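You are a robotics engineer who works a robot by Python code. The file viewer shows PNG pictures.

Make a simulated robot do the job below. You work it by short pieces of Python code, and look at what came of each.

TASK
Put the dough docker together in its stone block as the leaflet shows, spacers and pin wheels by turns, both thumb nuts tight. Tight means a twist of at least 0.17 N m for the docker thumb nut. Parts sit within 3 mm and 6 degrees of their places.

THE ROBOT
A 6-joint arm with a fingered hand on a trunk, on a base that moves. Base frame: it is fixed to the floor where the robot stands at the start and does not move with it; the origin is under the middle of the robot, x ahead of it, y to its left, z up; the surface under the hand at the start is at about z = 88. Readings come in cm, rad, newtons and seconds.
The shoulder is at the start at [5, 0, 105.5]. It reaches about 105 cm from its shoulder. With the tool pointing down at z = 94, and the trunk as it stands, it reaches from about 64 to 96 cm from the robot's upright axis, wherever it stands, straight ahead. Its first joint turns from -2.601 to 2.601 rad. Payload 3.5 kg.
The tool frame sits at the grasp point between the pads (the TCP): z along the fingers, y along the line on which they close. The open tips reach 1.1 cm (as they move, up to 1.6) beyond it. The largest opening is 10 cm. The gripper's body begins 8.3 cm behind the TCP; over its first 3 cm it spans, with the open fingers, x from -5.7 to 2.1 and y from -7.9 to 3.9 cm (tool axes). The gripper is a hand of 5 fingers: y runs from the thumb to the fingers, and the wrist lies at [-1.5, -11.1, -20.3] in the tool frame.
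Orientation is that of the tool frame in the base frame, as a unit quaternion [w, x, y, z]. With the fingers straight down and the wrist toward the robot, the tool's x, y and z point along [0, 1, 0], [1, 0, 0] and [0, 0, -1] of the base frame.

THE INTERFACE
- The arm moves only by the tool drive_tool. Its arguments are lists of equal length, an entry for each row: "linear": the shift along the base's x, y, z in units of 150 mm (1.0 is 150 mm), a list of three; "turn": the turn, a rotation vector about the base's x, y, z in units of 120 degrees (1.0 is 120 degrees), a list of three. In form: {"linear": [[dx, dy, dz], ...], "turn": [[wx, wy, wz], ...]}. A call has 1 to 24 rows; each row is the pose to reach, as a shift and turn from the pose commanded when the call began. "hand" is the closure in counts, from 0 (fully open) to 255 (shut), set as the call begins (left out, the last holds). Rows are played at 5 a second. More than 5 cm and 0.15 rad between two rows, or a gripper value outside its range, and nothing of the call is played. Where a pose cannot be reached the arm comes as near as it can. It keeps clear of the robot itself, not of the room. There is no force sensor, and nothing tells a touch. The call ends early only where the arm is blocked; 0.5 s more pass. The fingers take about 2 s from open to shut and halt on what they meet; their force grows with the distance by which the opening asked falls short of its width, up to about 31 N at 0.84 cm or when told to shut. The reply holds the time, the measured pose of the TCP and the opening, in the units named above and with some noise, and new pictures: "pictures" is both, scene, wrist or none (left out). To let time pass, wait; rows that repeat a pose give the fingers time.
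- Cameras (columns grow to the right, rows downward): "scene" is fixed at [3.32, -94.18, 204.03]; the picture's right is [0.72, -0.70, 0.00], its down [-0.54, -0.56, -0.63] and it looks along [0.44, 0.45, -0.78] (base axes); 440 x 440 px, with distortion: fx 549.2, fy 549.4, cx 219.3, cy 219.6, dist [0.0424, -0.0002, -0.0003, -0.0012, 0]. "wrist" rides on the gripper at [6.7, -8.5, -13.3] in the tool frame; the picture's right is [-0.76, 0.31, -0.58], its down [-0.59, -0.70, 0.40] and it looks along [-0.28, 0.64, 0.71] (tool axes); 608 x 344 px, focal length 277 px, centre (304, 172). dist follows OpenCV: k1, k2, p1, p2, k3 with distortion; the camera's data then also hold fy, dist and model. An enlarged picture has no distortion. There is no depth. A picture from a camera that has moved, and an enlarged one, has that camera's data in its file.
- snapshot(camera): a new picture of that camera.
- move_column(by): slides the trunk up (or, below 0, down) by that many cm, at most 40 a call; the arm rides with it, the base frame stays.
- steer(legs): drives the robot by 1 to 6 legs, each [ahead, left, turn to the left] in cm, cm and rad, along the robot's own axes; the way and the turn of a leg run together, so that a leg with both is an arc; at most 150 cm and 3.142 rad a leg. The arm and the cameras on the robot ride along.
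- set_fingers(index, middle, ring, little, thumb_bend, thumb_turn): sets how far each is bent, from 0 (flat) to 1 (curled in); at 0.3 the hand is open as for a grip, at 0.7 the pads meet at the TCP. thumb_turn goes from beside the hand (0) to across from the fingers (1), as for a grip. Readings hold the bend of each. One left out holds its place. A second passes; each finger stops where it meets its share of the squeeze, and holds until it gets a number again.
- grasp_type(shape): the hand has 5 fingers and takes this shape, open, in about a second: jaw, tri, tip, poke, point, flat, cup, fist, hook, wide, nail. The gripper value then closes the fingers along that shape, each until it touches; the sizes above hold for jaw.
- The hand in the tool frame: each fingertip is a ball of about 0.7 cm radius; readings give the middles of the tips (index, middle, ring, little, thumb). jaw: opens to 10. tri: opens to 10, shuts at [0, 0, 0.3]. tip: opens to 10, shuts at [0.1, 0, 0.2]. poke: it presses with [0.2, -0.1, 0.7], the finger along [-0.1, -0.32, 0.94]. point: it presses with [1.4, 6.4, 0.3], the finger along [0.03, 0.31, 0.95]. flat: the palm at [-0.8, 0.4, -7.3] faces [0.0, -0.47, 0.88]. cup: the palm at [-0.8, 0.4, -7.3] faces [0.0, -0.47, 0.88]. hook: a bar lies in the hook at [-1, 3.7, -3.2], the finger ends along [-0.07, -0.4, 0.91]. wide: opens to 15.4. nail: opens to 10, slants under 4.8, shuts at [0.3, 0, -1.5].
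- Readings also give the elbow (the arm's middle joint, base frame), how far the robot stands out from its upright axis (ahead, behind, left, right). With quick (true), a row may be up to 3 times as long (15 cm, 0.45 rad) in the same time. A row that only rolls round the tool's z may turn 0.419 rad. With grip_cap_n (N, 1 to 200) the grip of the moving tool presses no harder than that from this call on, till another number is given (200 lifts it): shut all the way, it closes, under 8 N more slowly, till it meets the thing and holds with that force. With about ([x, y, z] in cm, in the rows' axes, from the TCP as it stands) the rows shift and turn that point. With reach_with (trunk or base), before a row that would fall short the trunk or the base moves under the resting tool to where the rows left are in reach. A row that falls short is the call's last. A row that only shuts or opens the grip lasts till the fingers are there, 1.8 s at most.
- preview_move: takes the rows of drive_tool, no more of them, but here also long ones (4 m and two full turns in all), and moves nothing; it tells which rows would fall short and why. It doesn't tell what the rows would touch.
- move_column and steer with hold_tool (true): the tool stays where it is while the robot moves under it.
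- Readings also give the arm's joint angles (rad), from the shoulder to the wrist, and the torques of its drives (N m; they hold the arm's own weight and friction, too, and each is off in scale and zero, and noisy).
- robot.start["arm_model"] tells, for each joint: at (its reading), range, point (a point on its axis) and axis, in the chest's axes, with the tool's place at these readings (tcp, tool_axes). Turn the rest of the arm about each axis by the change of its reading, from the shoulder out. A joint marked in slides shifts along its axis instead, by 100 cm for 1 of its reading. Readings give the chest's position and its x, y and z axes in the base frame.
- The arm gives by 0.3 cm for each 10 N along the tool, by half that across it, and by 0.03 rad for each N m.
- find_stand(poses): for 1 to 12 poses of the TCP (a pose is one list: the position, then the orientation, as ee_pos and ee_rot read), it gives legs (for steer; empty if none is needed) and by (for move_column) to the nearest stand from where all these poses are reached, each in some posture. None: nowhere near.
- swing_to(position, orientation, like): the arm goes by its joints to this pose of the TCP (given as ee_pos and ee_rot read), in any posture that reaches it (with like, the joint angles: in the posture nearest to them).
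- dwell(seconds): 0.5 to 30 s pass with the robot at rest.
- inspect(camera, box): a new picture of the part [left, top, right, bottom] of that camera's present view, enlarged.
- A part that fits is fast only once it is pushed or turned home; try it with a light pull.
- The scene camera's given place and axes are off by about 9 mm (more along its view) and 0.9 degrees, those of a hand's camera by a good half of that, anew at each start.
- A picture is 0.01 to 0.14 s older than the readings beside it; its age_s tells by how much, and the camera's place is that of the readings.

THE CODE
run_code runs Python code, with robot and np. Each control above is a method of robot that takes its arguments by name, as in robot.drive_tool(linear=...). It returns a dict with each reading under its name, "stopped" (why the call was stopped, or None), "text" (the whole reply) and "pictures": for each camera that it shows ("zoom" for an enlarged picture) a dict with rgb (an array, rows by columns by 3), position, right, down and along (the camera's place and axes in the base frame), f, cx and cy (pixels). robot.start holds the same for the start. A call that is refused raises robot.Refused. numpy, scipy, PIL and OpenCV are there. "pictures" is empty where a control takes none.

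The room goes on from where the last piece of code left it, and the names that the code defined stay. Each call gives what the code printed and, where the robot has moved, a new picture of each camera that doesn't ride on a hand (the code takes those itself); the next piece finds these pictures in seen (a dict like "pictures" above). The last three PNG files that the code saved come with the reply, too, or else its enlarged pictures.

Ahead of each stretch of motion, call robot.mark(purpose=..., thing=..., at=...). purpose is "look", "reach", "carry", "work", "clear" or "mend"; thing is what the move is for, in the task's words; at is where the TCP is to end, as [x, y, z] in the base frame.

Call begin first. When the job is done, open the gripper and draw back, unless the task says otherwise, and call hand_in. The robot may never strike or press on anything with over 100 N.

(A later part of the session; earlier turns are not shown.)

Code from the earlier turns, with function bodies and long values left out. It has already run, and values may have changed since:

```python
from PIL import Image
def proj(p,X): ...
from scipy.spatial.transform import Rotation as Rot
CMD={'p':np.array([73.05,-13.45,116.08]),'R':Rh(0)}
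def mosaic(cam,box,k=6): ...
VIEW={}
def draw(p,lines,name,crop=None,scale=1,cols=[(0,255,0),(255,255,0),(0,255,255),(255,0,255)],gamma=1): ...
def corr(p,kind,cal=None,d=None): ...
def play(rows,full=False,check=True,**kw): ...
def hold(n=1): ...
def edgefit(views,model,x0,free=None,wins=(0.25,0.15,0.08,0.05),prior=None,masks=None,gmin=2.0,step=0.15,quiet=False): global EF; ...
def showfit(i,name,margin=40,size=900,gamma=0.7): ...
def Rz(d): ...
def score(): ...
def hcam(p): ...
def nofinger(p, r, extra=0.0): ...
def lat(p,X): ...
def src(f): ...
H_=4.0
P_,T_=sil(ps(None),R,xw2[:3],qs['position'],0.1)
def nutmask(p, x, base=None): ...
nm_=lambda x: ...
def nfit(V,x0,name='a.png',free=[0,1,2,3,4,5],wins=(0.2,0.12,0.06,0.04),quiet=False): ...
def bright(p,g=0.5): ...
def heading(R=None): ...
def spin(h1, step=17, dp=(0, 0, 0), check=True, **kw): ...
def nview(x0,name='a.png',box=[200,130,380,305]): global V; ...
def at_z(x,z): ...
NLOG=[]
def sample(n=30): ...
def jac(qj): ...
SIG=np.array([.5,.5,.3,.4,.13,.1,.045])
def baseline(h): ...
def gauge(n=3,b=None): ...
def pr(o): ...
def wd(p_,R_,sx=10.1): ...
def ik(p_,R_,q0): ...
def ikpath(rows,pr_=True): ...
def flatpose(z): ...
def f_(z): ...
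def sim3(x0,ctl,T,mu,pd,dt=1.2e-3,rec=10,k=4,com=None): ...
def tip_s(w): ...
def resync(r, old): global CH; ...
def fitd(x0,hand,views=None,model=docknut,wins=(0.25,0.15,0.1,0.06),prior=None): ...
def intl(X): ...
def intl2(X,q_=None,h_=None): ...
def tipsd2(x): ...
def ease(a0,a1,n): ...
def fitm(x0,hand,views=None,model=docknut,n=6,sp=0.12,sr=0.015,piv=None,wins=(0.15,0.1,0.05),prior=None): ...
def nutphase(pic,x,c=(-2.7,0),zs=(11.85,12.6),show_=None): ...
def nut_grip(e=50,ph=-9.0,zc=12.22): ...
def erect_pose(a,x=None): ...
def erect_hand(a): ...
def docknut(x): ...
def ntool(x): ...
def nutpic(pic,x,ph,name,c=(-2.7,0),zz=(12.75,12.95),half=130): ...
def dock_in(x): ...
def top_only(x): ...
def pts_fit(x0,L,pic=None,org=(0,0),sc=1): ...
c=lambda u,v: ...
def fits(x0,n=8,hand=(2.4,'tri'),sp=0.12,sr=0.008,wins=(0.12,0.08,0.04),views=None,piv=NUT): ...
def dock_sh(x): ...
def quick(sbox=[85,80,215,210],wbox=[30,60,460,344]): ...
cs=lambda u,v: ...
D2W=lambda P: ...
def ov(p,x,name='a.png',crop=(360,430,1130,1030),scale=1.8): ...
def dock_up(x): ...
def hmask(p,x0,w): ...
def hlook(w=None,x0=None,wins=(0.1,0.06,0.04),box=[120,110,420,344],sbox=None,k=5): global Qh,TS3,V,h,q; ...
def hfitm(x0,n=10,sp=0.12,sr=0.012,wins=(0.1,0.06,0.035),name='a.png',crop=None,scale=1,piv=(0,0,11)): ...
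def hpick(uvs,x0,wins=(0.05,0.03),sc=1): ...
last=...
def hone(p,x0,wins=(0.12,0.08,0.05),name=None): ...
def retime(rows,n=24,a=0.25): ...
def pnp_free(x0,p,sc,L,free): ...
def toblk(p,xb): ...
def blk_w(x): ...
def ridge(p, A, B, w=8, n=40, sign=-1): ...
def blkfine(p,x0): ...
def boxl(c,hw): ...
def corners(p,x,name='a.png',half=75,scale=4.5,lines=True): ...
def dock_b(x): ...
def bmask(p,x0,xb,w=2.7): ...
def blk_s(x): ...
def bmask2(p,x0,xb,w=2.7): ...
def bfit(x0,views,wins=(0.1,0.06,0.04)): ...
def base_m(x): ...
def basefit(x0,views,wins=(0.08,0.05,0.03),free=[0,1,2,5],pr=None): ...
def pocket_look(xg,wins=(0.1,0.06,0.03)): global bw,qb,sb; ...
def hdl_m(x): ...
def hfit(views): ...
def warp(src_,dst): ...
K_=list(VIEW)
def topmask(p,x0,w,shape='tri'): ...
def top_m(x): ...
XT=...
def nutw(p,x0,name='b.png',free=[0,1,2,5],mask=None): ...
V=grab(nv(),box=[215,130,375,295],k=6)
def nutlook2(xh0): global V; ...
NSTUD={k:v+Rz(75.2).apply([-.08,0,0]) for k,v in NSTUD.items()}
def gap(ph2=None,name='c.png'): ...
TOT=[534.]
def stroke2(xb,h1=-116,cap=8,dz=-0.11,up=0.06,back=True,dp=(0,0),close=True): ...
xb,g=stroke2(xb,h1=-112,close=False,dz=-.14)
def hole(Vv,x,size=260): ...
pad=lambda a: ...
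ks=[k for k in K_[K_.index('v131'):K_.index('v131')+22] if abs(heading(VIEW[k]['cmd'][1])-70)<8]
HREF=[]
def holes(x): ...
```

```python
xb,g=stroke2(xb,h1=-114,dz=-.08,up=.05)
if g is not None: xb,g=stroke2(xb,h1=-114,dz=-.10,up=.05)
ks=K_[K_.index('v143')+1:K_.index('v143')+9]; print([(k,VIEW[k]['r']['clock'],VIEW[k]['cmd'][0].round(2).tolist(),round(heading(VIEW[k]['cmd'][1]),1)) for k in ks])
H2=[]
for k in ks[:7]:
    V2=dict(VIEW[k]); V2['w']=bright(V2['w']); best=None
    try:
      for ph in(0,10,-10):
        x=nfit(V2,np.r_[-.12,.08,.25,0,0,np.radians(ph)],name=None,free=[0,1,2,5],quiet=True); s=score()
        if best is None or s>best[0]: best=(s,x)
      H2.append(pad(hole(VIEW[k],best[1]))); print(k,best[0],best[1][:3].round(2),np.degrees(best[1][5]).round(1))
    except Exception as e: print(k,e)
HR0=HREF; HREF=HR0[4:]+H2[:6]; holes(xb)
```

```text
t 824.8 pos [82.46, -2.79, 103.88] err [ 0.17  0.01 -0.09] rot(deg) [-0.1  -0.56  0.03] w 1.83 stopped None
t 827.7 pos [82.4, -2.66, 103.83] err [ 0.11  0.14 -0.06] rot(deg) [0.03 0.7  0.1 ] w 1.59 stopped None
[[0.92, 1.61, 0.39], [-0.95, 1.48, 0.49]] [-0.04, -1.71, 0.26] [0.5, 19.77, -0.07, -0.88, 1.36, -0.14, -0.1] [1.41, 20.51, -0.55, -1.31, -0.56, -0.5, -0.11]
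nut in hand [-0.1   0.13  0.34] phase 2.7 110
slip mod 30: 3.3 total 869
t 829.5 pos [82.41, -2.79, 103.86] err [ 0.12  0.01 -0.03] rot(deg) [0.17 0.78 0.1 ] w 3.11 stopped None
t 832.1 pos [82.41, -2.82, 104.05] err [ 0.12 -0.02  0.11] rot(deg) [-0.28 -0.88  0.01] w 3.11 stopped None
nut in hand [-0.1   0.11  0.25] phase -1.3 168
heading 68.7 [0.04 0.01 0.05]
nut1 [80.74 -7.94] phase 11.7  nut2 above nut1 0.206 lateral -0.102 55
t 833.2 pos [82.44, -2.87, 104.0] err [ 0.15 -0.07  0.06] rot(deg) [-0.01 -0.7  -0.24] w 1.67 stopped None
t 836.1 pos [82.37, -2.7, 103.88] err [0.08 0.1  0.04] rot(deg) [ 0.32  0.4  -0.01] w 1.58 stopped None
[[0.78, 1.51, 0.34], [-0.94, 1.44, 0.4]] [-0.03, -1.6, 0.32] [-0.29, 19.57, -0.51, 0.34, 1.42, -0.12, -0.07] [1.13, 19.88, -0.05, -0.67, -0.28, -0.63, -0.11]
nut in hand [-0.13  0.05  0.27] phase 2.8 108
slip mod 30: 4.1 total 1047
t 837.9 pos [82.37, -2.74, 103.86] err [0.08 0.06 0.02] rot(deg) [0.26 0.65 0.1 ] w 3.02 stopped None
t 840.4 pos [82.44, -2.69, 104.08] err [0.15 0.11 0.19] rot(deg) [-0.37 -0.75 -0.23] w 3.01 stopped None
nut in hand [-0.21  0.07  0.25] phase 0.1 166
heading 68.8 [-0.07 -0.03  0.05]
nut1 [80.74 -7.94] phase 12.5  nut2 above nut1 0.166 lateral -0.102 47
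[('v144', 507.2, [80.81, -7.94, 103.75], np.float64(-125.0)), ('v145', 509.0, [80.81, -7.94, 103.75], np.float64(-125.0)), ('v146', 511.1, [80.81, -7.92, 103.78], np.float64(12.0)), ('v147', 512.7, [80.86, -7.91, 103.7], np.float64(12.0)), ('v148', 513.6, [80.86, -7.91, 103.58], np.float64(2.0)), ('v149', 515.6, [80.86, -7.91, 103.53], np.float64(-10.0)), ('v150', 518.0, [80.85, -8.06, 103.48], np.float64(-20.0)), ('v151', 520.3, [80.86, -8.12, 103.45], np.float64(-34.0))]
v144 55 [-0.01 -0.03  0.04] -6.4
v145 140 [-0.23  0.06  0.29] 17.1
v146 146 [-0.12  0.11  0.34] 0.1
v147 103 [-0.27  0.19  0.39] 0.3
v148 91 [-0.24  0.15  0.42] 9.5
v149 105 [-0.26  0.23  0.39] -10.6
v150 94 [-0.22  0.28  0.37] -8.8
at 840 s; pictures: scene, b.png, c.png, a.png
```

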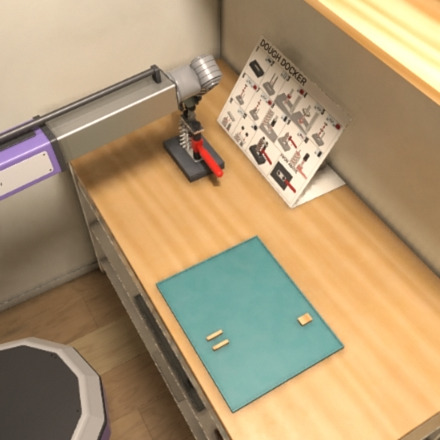

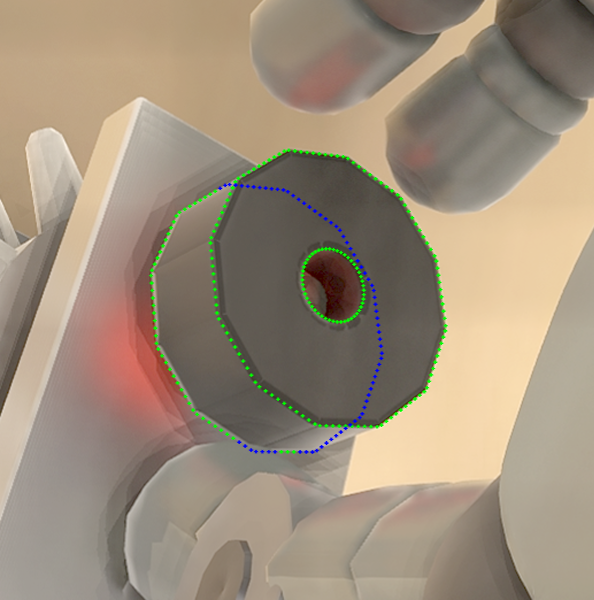

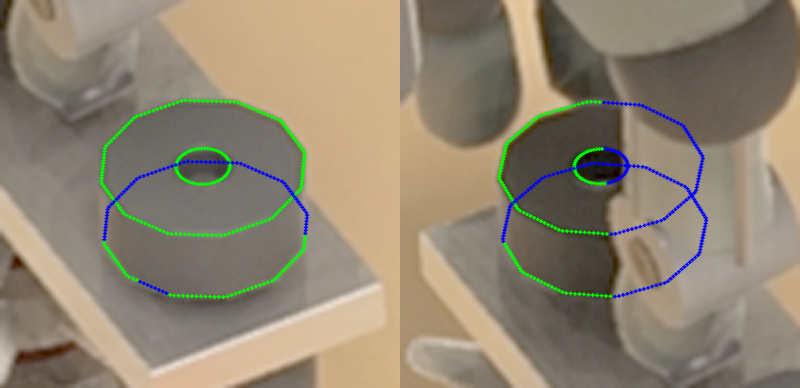

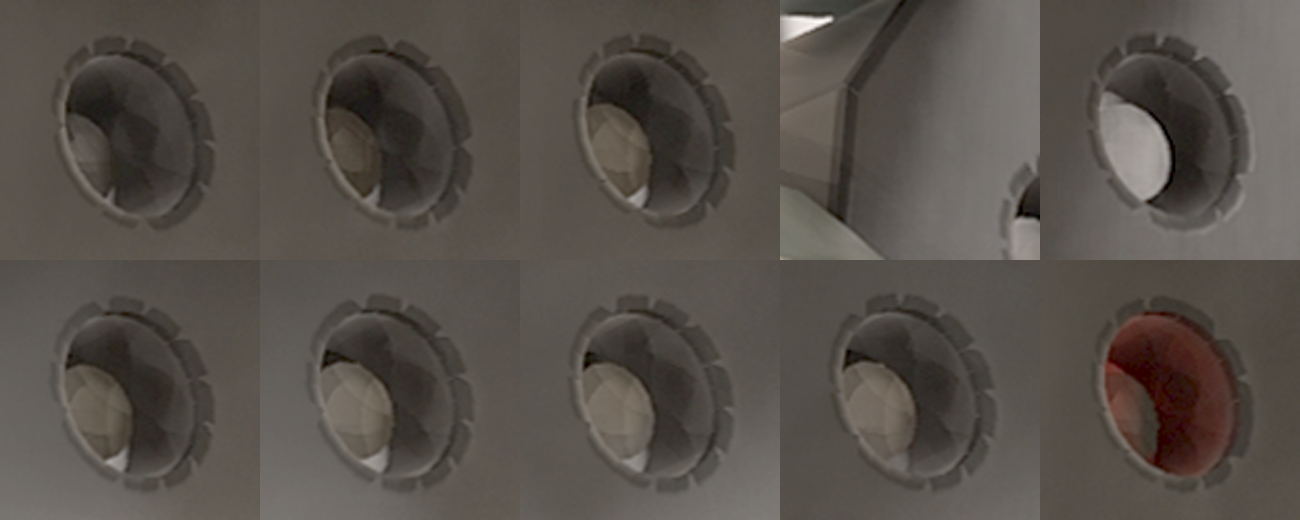

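```python
xb,g=stroke2(xb,h1=-112,dz=-.10,up=.04)
holes(xb)
```

```text
t 841.6 pos [82.49, -2.66, 104.07] err [0.2  0.14 0.18] rot(deg) [-0.24 -0.66 -0.25] w 1.84 stopped None
t 844.5 pos [82.53, -2.9, 103.74] err [ 0.24 -0.1  -0.05] rot(deg) [ 0.04  0.81 -0.37] w 1.64 stopped None
[[0.89, 1.32, 0.28], [-0.8, 1.34, 0.4]] [0.04, -1.97, 0.11] [1.0, 18.52, -0.09, -0.26, 1.05, -0.1, -0.07] [-1.76, 19.48, 0.14, -0.43, -0.22, -0.31, -0.04]
nut in hand [-0.29  0.06  0.3 ] phase 4.3 107
slip mod 30: 4.2 total 1224
t 846.2 pos [82.36, -2.84, 103.83] err [ 0.07 -0.04  0.04] rot(deg) [-0.09  0.72 -0.15] w 3.19 stopped None
t 848.6 pos [82.35, -2.82, 104.01] err [ 0.06 -0.02  0.18] rot(deg) [ 0.01 -0.7   0.03] w 3.19 stopped None
nut in hand [-0.15  0.11  0.29] phase -0.4 164
heading 72.3 [ 0.02 -0.01  0.05]
nut1 [80.75 -7.91] phase 11.0  nut2 above nut1 0.110 lateral -0.099 46
at 849 s; pictures: scene, b.png, c.png, a.png
```

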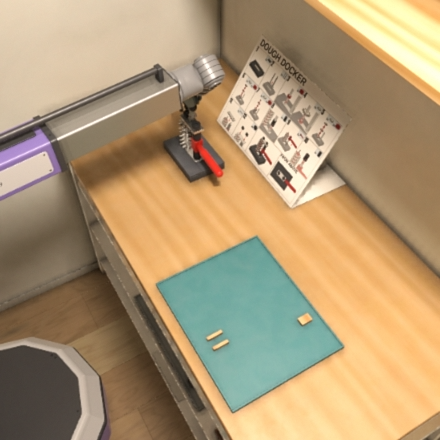

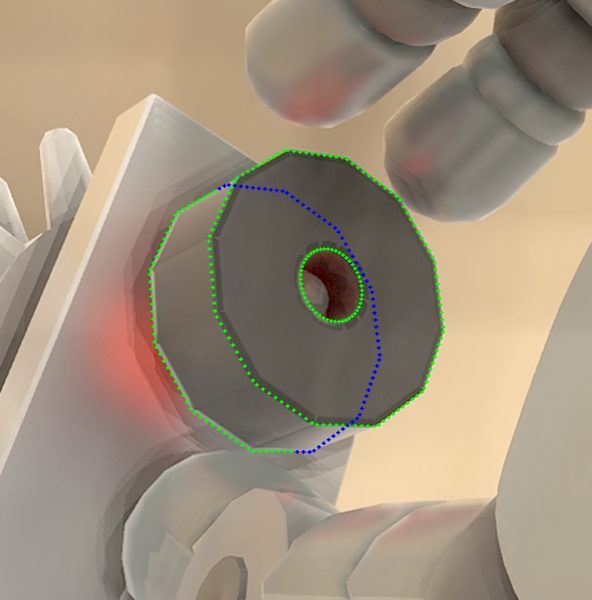

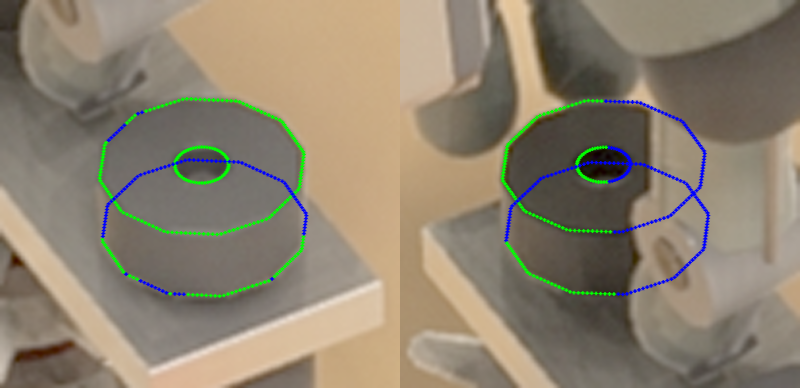

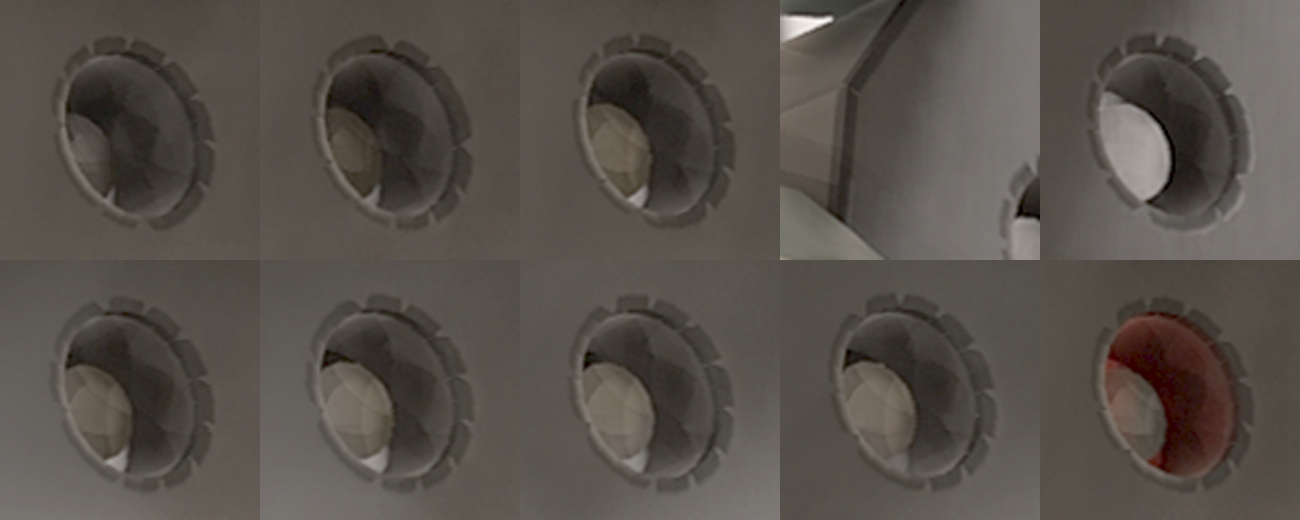

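```python
r=play(hold(1),hand=255,grip_cap_n=8,check=False)
x=nview(xb); ph0=np.degrees(x[5]); STEP=[]
for dh in [50,20,20,20,20,20,18]:
    r=spin(heading()-dh,dp=(0,0,-.08 if dh==50 else -.005),check=False); f=r['fingertips']; x=nview(np.r_[x[:3],0,0,np.radians(ph0+3)]); slip=(np.degrees(x[5])-ph0+6)%30-6
    print('heading %.0f slip %.1f'%(heading(),slip),f[:2],f[4],r['joint torques']); STEP.append((heading(),slip,r['joint torques']))
    if slip>7 or abs(f[4][0])>0.25 or abs(f[0][0]-0.88)>0.25: break
holes(x); nview(x,name='b.png')
```

```text
t 850.2 pos [82.35, -2.8, 104.02] err [0.06 0.   0.19] rot(deg) [-0.07 -0.45 -0.09] w 1.69 stopped None
nut in hand [-0.25  0.08  0.3 ] phase -0.4 110
t 851.4 pos [82.41, -2.87, 103.85] err [ 0.12 -0.07  0.1 ] rot(deg) [-0.29 -0.22 -0.08] w 1.78 stopped None
nut in hand [-0.2   0.1   0.34] phase 2.7 111
heading 22 slip 3.1 [[0.87, 1.41, 0.36], [-0.92, 1.44, 0.38]] [0.04, -1.79, 0.35] [0.72, 17.16, -0.39, -0.17, 0.51, 0.45, -0.07]
t 852.4 pos [82.43, -2.85, 103.84] err [ 0.14 -0.05  0.09] rot(deg) [-0.49 -0.01 -0.15] w 1.77 stopped None
nut in hand [-0.23  0.07  0.34] phase 3.4 118
heading 2 slip 3.7 [[0.87, 1.41, 0.36], [-0.92, 1.44, 0.38]] [-0.1, -1.84, 0.34] [-0.38, 17.54, -0.21, -0.62, 0.35, 0.44, -0.07]
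t 853.5 pos [82.43, -2.7, 103.78] err [0.14 0.1  0.04] rot(deg) [-0.51 -0.09 -0.39] w 1.73 stopped None
nut in hand [-0.21  0.05  0.3 ] phase 2.7 109
heading -18 slip 3.0 [[0.87, 1.41, 0.36], [-0.92, 1.44, 0.38]] [-0.06, -1.84, 0.38] [-1.27, 17.54, -0.32, -0.08, 0.51, 0.36, -0.06]
t 854.5 pos [82.46, -2.75, 103.75] err [0.17 0.05 0.01] rot(deg) [-0.61  0.47 -0.3 ] w 1.72 stopped None
nut in hand [-0.22  0.05  0.3 ] phase 2.5 115
heading -38 slip 2.9 [[0.85, 1.46, 0.28], [-0.92, 1.44, 0.38]] [-0.06, -1.84, 0.38] [-1.33, 16.91, 0.18, -0.06, 0.17, 0.21, -0.05]
t 855.5 pos [82.32, -2.85, 103.78] err [ 0.03 -0.05  0.05] rot(deg) [-0.46  0.34  0.01] w 1.71 stopped None
nut in hand [-0.22  0.07  0.28] phase 1.2 116
heading -58 slip 1.6 [[0.85, 1.46, 0.28], [-0.92, 1.44, 0.38]] [-0.06, -1.84, 0.38] [-1.26, 17.16, -0.14, 0.35, -0.27, 0.15, 0.0]
t 856.5 pos [82.35, -2.85, 103.77] err [ 0.06 -0.05  0.04] rot(deg) [-0.28  0.43 -0.43] w 1.72 stopped None
nut in hand [-0.21  0.06  0.29] phase 1.5 101
heading -78 slip 1.8 [[0.85, 1.46, 0.28], [-0.92, 1.44, 0.38]] [-0.06, -1.84, 0.38] [-0.49, 18.91, -0.51, 0.19, -0.33, -0.08, -0.05]
t 857.5 pos [82.37, -2.77, 103.64] err [ 0.08  0.03 -0.08] rot(deg) [-0.33  0.36 -0.21] w 1.57 stopped None
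nut in hand [-0.23  0.02  0.3 ] phase 5.7 103
heading -96 slip 6.0 [[0.91, 1.36, 0.45], [-0.92, 1.44, 0.38]] [-0.13, -1.93, 0.31] [-0.61, 18.56, -0.29, -0.38, -0.07, -0.24, -0.1]
nut in hand [-0.23  0.02  0.3 ] phase 5.5 104
at 857 s; pictures: scene, a.png, b.png
```

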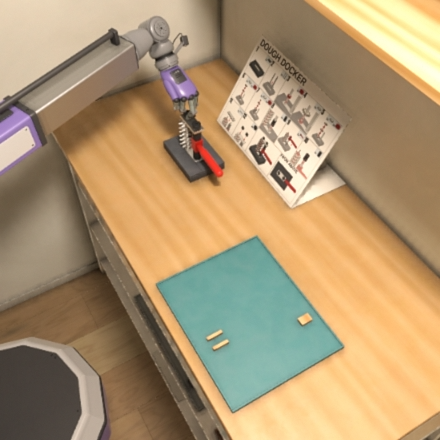

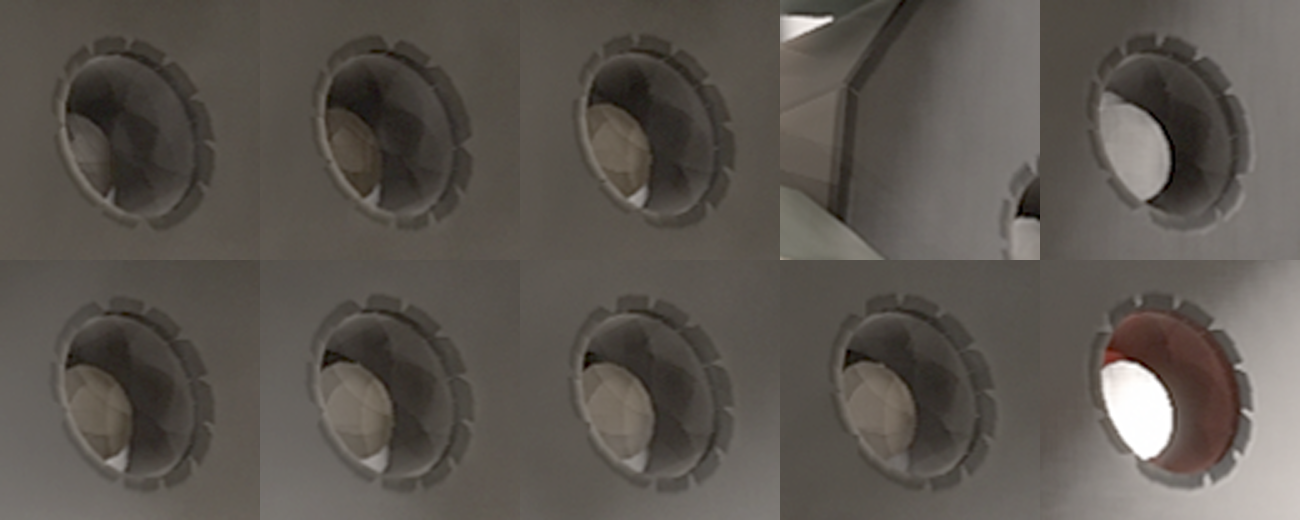

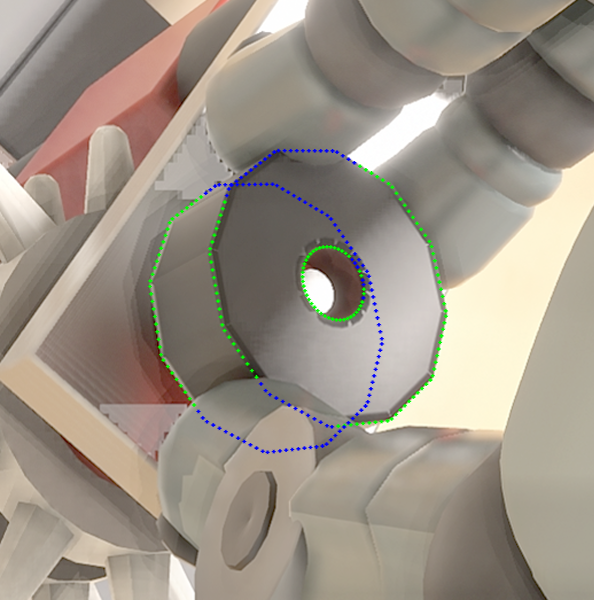

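```python
r=spin(heading()-10,check=False); f=r['fingertips']; x=nview(np.r_[x[:3],0,0,np.radians(12)]); slip=(np.degrees(x[5])-ph0+6)%30-6
print('heading %.0f slip %.1f'%(heading(),slip),f[:2],f[4],r['joint torques'],'world phase',(np.degrees(x[5])+heading())%30)
for k in ['v146','v147','v148','v149','v150','v151']:
    r_=VIEW[k]['r']; print(k,VIEW[k]['cmd'][0].round(2),(np.array(r_['ee_pos'])-VIEW[k]['cmd'][0]).round(2),round(heading(VIEW[k]['cmd'][1])),r_['fingertips'][:2],r_['fingertips'][4],r_['gripper_width'],r_['joint torques'])
print(SIG); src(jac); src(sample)
```

```text
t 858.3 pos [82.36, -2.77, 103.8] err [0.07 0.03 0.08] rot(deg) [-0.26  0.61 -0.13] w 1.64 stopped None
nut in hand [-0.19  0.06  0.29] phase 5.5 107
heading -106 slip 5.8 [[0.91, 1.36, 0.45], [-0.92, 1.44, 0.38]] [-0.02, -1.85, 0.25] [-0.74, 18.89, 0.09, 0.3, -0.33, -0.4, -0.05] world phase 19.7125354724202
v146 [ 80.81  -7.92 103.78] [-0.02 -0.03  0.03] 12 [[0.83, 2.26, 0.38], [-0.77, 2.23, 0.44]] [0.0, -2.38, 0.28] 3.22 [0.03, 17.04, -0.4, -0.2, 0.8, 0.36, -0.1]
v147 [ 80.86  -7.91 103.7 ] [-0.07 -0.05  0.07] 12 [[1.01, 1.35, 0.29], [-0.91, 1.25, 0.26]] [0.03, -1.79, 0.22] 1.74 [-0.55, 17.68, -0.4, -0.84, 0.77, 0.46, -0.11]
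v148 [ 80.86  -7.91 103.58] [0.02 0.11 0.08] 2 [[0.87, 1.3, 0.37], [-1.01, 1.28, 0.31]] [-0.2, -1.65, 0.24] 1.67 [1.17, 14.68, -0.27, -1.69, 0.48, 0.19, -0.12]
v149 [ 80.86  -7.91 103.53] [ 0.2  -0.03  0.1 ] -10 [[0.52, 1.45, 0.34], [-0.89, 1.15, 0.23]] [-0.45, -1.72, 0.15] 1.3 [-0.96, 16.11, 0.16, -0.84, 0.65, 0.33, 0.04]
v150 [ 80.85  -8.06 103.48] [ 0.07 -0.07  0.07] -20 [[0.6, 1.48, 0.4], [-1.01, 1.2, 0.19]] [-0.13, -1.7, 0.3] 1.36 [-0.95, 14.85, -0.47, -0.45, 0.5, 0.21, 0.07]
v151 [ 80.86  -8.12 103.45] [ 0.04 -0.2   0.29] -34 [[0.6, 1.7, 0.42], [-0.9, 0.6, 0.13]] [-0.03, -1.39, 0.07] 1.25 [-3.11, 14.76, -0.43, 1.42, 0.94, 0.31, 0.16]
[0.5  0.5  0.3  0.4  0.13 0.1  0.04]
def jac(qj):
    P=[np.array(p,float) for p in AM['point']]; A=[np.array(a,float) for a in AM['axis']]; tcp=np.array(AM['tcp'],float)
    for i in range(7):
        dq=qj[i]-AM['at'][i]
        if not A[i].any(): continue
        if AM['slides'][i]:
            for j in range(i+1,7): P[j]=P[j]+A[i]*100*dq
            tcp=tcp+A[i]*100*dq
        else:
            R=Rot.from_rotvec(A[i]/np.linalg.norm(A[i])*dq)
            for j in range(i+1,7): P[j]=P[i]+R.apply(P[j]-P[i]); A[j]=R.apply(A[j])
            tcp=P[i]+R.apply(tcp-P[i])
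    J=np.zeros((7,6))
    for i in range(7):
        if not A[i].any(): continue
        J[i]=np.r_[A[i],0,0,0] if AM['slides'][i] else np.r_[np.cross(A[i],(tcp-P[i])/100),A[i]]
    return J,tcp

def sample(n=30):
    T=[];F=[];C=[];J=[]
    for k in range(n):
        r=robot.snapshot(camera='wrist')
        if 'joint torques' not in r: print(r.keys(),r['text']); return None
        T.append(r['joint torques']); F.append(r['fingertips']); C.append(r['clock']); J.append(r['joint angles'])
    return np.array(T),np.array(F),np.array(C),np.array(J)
at 858 s; pictures: scene, a.png
```

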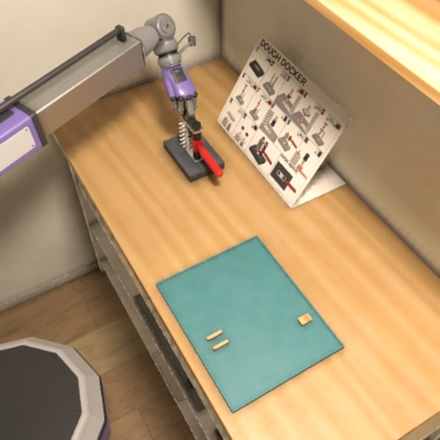

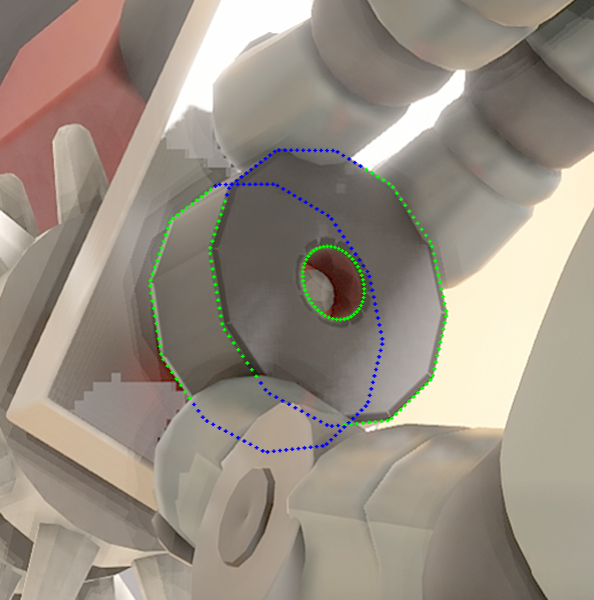

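```python
r=play(hold(1),hand=172,check=False); r=spin(49.7,step=23,dp=(0,0,.04)); print(r['joint torques'])
xb=nview(np.r_[-0.12,0.08,0.25,0,0,0],name='b.png'); print(at_z(xb,.05))
r=play(hold(1),hand=255,grip_cap_n=8,check=False)
x=nview(xb); ph0=np.degrees(x[5])
for dh in [18,18,18,18,18,18,18,18]:
    r=spin(heading()-dh,dp=(0,0,-.01),check=False); f=r['fingertips']; x=nview(np.r_[x[:3],0,0,np.radians(ph0+3)]); slip=(np.degrees(x[5])-ph0+6)%30-6
    print('heading %.0f slip %.1f'%(heading(),slip),f[:2],f[4],r['joint torques']); STEP.append((heading(),slip,r['joint torques']))
    if slip>8 or abs(f[4][0])>0.25 or abs(f[0][0]-0.88)>0.25: break
holes(x); nview(x,name='b.png')
```

```text
t 860.1 pos [82.36, -2.77, 103.79] err [0.07 0.03 0.07] rot(deg) [-0.26  0.61 -0.13] w 3.22 stopped None
t 862.2 pos [82.38, -2.78, 103.89] err [0.09 0.02 0.13] rot(deg) [-0.49 -0.67 -0.05] w 3.22 stopped None
[0.07, 17.71, -0.15, -1.15, 1.18, 0.11, -0.06]
nut in hand [-0.14  0.17  0.27] phase -0.6 156
[0.01 0.07 0.05]
t 863.8 pos [82.4, -2.81, 103.88] err [ 0.11 -0.01  0.12] rot(deg) [-0.34 -0.61  0.17] w 1.69 stopped None
nut in hand [-0.09  0.18  0.24] phase -0.2 103
t 864.9 pos [82.36, -2.76, 103.86] err [0.07 0.04 0.11] rot(deg) [-0.48 -0.39  0.15] w 1.71 stopped None
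nut in hand [-0.13  0.12  0.27] phase 7.8 106
heading 32 slip 8.0 [[0.86, 1.57, 0.39], [-0.89, 1.4, 0.43]] [-0.22, -1.67, 0.36] [0.15, 17.53, 0.27, 0.28, 1.0, 0.26, 0.02]
t 866.1 pos [82.38, -2.76, 103.87] err [0.09 0.04 0.13] rot(deg) [-0.71 -0.17  0.11] w 1.62 stopped None
nut in hand [-0.14  0.33  0.29] phase -11.0 106
heading 14 slip 19.2 [[0.92, 1.63, 0.37], [-0.91, 1.29, 0.35]] [-0.22, -1.67, 0.36] [-1.56, 17.9, -0.26, -0.11, 1.12, 0.32, -0.03]
nut in hand [-0.14  0.33  0.3 ] phase -10.8 109
at 866 s; pictures: scene, a.png, b.png
```

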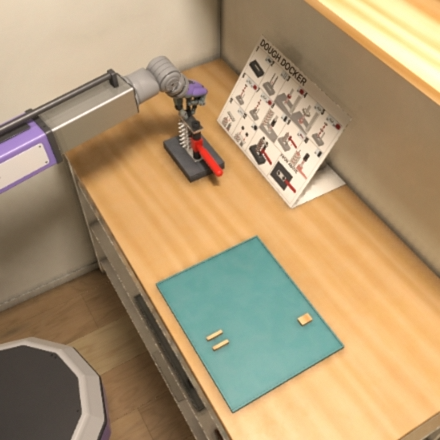

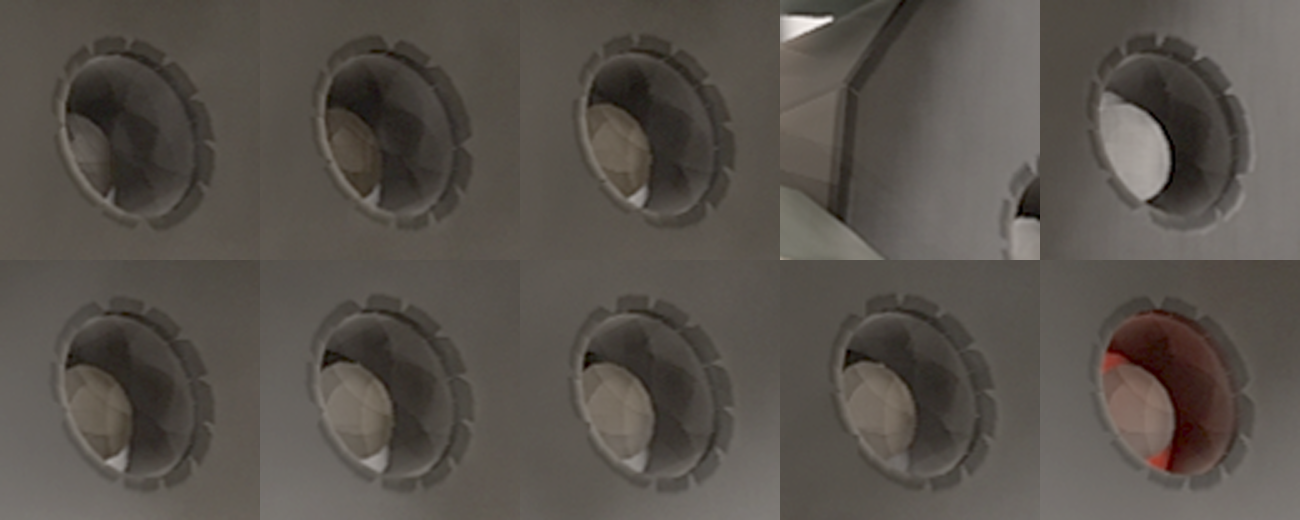

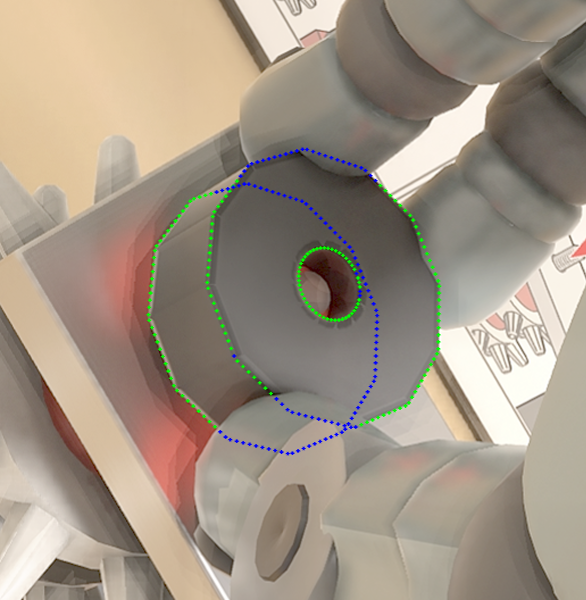

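```python
r=play(hold(1),hand=172,check=False)
xb=nview(np.r_[-0.14,0.12,0.28,0,0,np.radians(-11)],name='b.png'); wp=(np.degrees(xb[5])+heading())%30; print('world phase',wp,at_z(xb,.05))
ht=wp if wp<20 else wp-30; Q=Rz(heading()); c=at_z(xb,.05)
r=spin(ht,dp=Q.apply([c[0]-0.0,c[1]-0.02,0])+[0,0,-.08],check=False)
T0=np.array([last['joint torques']]+[robot.dwell(seconds=.5)['joint torques'] for k in range(2)]); print(T0,baseline(heading()))
xb=nview(np.r_[-0.14,0.1,0.3,0,0,0],name='a.png'); print(at_z(xb,.05)); draw(bright(corr(mosaic('scene',[160,95,233,168]),'s'),.8),[],'c.png',scale=1.8)
```

```text
t 867.5 pos [82.46, -2.71, 103.88] err [0.17 0.09 0.14] rot(deg) [-0.71 -0.17 -0.05] w 3.3 stopped None
nut in hand [-0.16  0.13  0.29] phase -10.3 166
world phase 3.3947764122636013 [0.01 0.01 0.05]
t 868.3 pos [82.41, -2.84, 103.7] err [ 0.11 -0.03  0.04] rot(deg) [-0.65  0.14 -0.15] w 3.3 stopped None
[[-0.43 16.6  -0.47 -0.24  0.48  0.56  0.01]
 [-0.08 17.05 -0.51 -0.51  0.58  0.55 -0.08]
 [-0.36 17.3  -0.27 -0.1   0.59  0.52 -0.12]] [ 0.05 17.04 -0.25 -0.35  0.65  0.41 -0.09]
nut in hand [-0.15  0.18  0.35] phase 0.8 157
[0.04 0.03 0.05]
at 869 s; pictures: scene, b.png, a.png, c.png
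```

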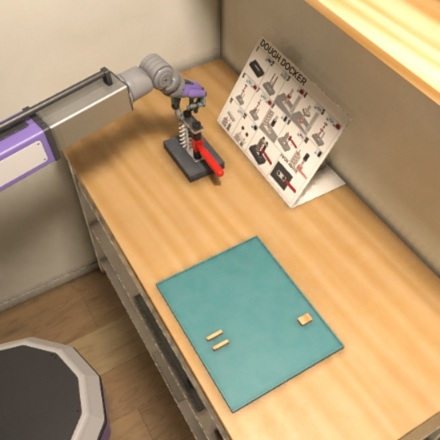

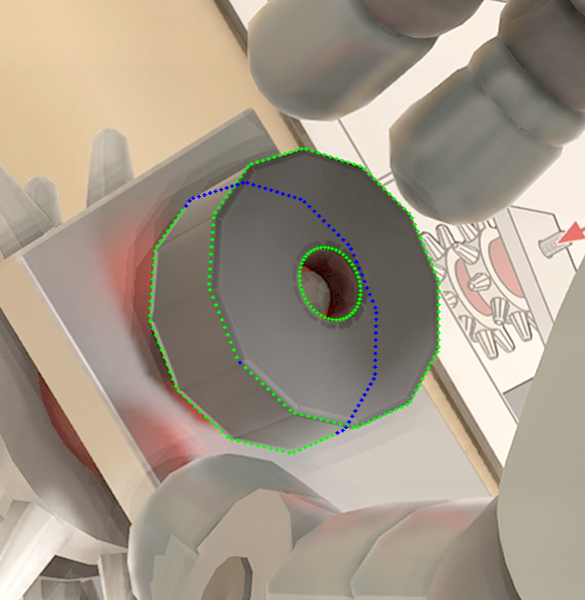

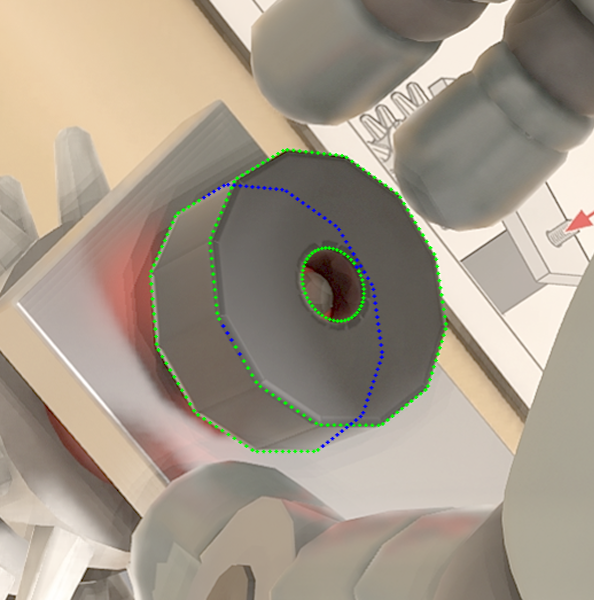

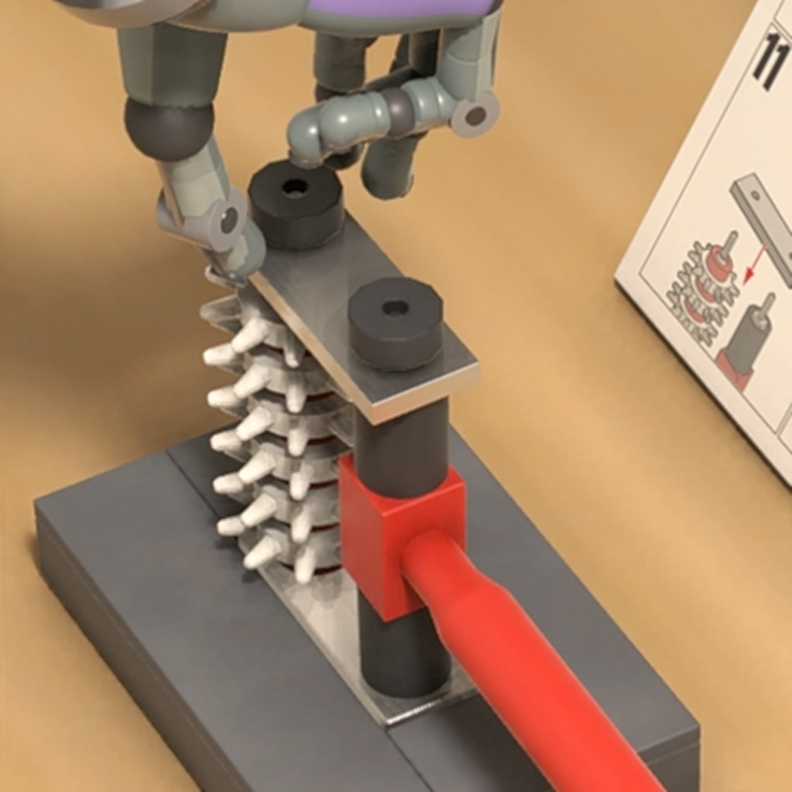

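```python
def plate_yaw(xn,me='ax',name='c.png'):
    hh=bright(hcam(V['w']),.7); c=at_z(xn,xn[2]-.24); nf=nofinger(hh,V['r'],0.2); un=proj(hh,c+[0,0,-.6]); rn=1.7*hh['f']/((c-hh['position'])@hh['along']); y0=np.radians(76-heading()); best=None
    if me=='ax': m=lambda x:top_m(np.r_[x[:6],XT[6:]])[:3]
    else: m=lambda x:[('line',[1.2,1.62+.05,-1.74],[6.0,1.62+.09,-1.74]),('line',[1.2,-1.62+.05,-1.17],[6.0,-1.62+.09,-1.17])]
    for dx in(-.12,0,.12):
      for dy in(-.12,0,.12):
        x=edgefit([hh],m,np.r_[c+[dx,dy,-.3],0,0,y0],free=[0,1,5],wins=(0.1,0.06,0.03),step=0.04,gmin=0.8,quiet=True,masks=[lambda uv,P: nf(uv,P)&(np.linalg.norm(uv-un,axis=1)>rn)],prior=lambda y:np.r_[(y[5]-y0)/.1,(y[:2]-c[:2])/.3]); s=score()
        if best is None or s>best[0]: best=(s,x,showfit(0,None,size=600,margin=100,gamma=1))
    Image.fromarray(best[2]).save(name); a=np.degrees(best[1][5]); print('plate yaw (world) %.2f  nut phase on plate %.1f'%(a+heading(),(np.degrees(xn[5])-a)%30),best[0]); return best[1]
def tstate(x0,me='ax',n=3):
    T=gauge(n); x=nview(x0,box=[170,120,380,305]); f=last['fingertips']; print(f[:2],f[4],'err',(np.array(last['ee_pos'])-CMD['p']).round(2)); plate_yaw(x,me); return x
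plate_yaw(xb)
robot.mark(purpose='work',thing='second thumb nut (tighten)',at=(CMD['p']+[0,0,-.15]).round(1).tolist())
r=play(hold(3),hand=255,grip_cap_n=24,check=False); HG=heading()
r=spin(HG-12,step=5,dp=(0,0,-.1),check=False); x=tstate(np.r_[-.22,.18,.4,0,0,np.radians(10)])
```

```text
plate yaw (world) 75.76  nut phase on plate 18.4 138
t 871.3 pos [82.44, -2.82, 103.66] err [ 0.14 -0.01 -0.  ] rot(deg) [-0.65 -0.02 -0.07] w 1.62 stopped None
t 872.4 pos [82.45, -2.61, 103.75] err [0.15 0.2  0.19] rot(deg) [-0.82 -0.1   0.01] w 1.32 stopped None
last joint [-0.1, 0.01, 0.01] force(hand axes) [ 0.3  0.3 -0.1] twist 0.073 +- 0.051
nut in hand [-0.1   0.25  0.37] phase 12.0 99
[[0.95, 1.34, 0.41], [-0.98, 1.23, 0.36]] [-0.24, -1.76, 0.17] err [0.15 0.2  0.19]
plate yaw (world) 75.12  nut phase on plate 18.3 153
at 874 s; pictures: scene, a.png, c.png
```

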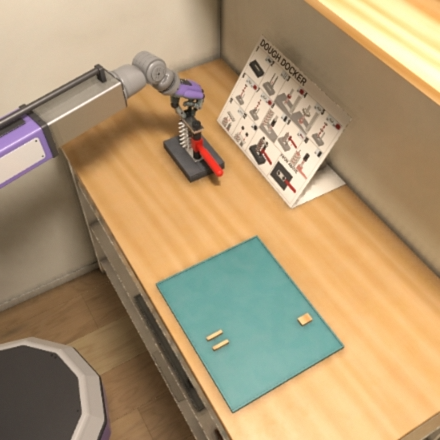

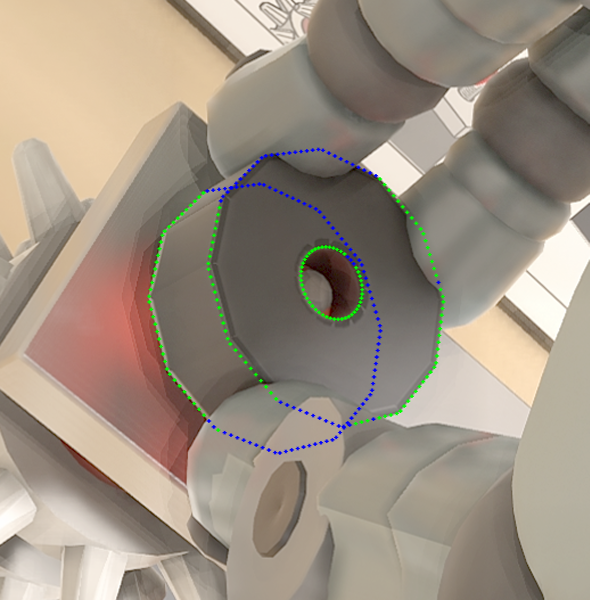

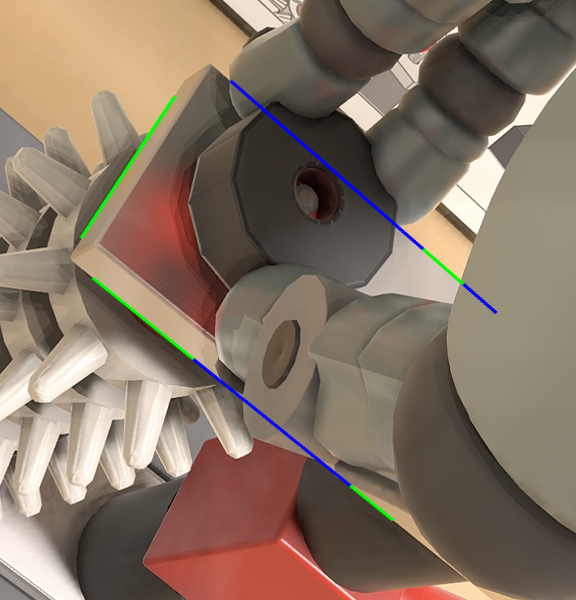

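```python
r=spin(HG-22,step=5,dp=Rz(heading()).apply([0,-.16,-.1]),check=False); x=tstate(np.r_[x[:3],0,0,np.radians(19)])
```

```text
t 874.3 pos [82.43, -2.94, 103.62] err [0.15 0.03 0.16] rot(deg) [-0.64  0.1  -0.04] w 1.38 stopped None
last joint [-0.02, -0.02, 0.05] force(hand axes) [-0.3  1.1 -2. ] twist 0.104 +- 0.050
nut in hand [-0.11  0.35  0.38] phase 14.1 96
[[0.97, 1.38, 0.4], [-0.82, 1.26, 0.3]] [-0.24, -1.61, 0.24] err [0.15 0.03 0.16]
plate yaw (world) 74.78  nut phase on plate 10.8 139
at 875 s; pictures: scene, a.png, c.png
```

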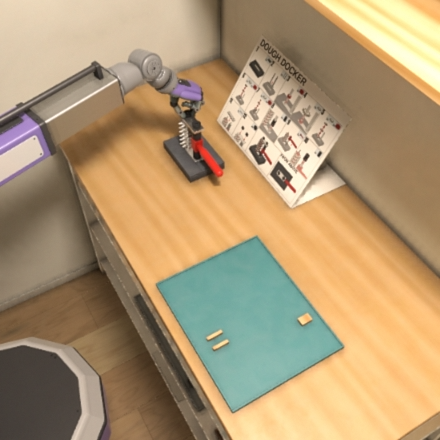

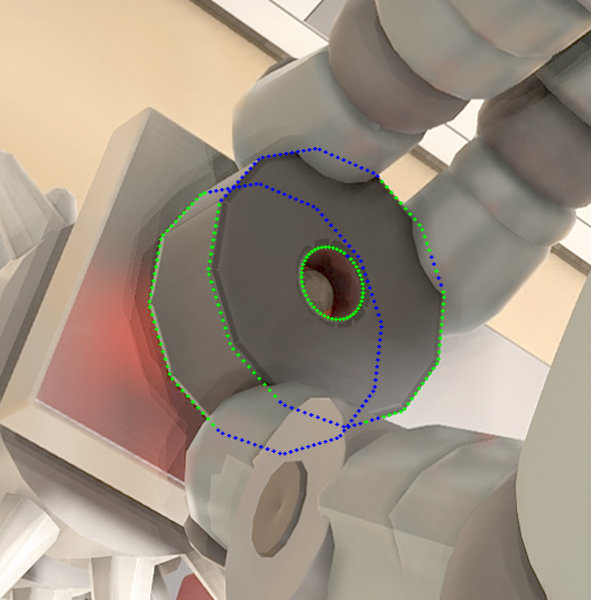

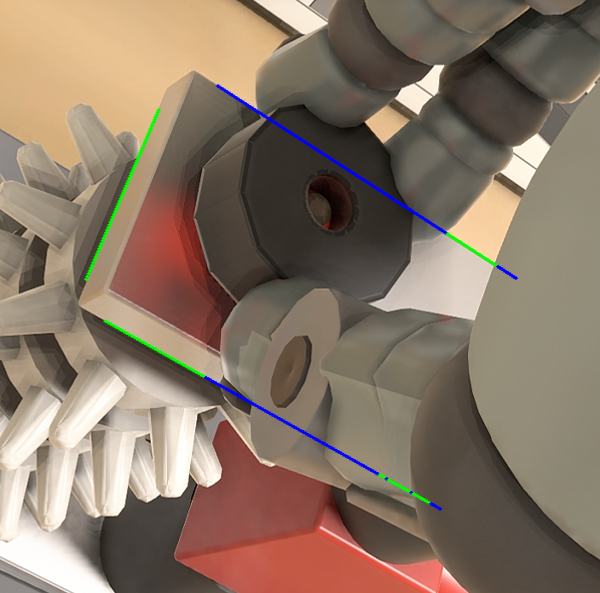

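```python
r=spin(HG-32,step=5,dp=Rz(heading()).apply([0,0,-.03]),check=False); x=tstate(np.r_[x[:3],0,0,np.radians(17)])
```

```text
t 876.1 pos [82.33, -2.94, 103.61] err [0.05 0.03 0.18] rot(deg) [-0.77 -0.06  0.2 ] w 1.32 stopped None
last joint [-0.02, -0.02, 0.03] force(hand axes) [-0.   0.8 -3.8] twist 0.123 +- 0.049
nut in hand [-0.11  0.38  0.39] phase -13.5 98
[[0.89, 1.55, 0.4], [-0.82, 1.26, 0.3]] [0.02, -1.55, 0.22] err [0.05 0.03 0.18]
plate yaw (world) 74.73  nut phase on plate 3.2 121
at 877 s; pictures: scene, a.png, c.png
```

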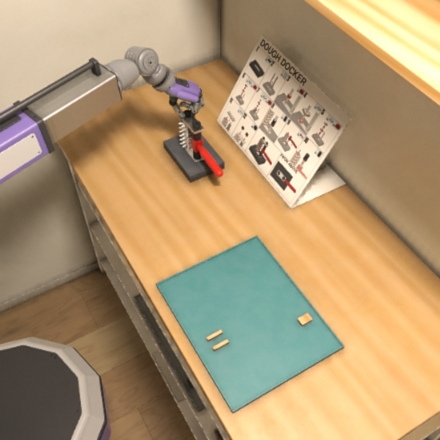

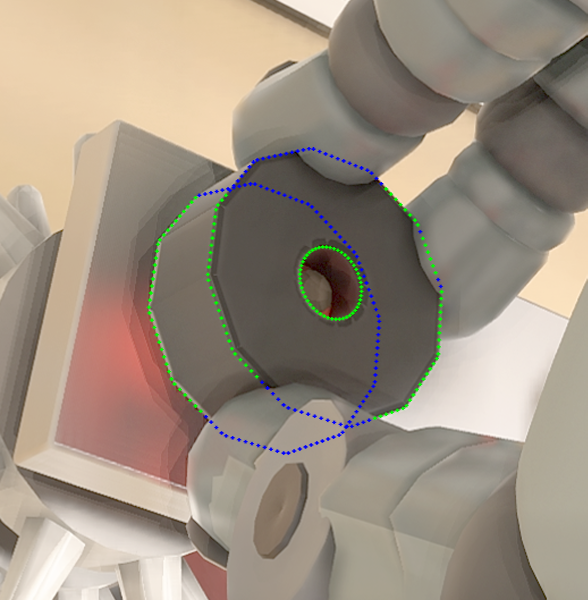

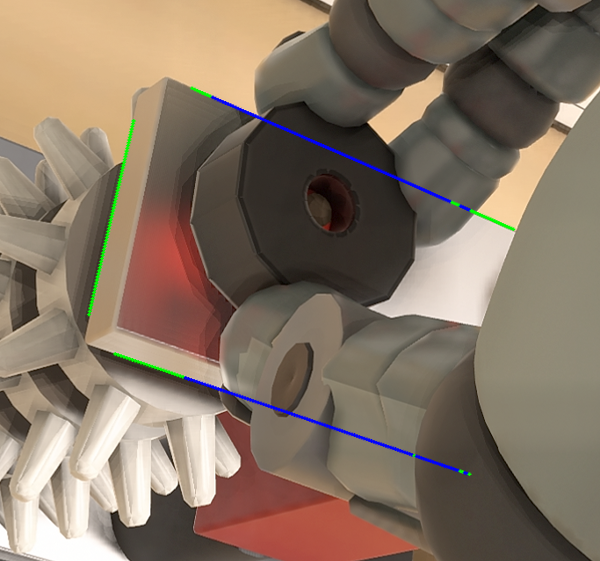

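```python
TW=[]
r=spin(heading()+12,step=6,dp=(0,0,.12),check=False)
r=play(hold(1),hand=172,check=False)
xb=nview(np.r_[-0.14,0.25,0.3,0,0,np.radians(5)],name='b.png',box=[170,120,380,305]); plate_yaw(xb); wp=(np.degrees(xb[5])+heading())%30; print('world phase',wp,at_z(xb,.05),r['joint torques'])
```

```text
t 878.2 pos [82.38, -2.89, 103.65] err [0.1  0.08 0.1 ] rot(deg) [-0.8   0.12 -0.07] w 1.26 stopped None
t 879.8 pos [82.41, -3.01, 103.66] err [ 0.13 -0.04  0.11] rot(deg) [-0.94  0.3  -0.23] w 3.23 stopped None
nut in hand [-0.26  0.36  0.47] phase 3.4 156
plate yaw (world) 75.43  nut phase on plate 1.4 128
world phase 16.835149283297973 [0.02 0.16 0.05] [-0.17, 17.1, -0.05, -0.52, 0.21, 0.53, -0.1]
at 880 s; pictures: scene, b.png, c.png
```

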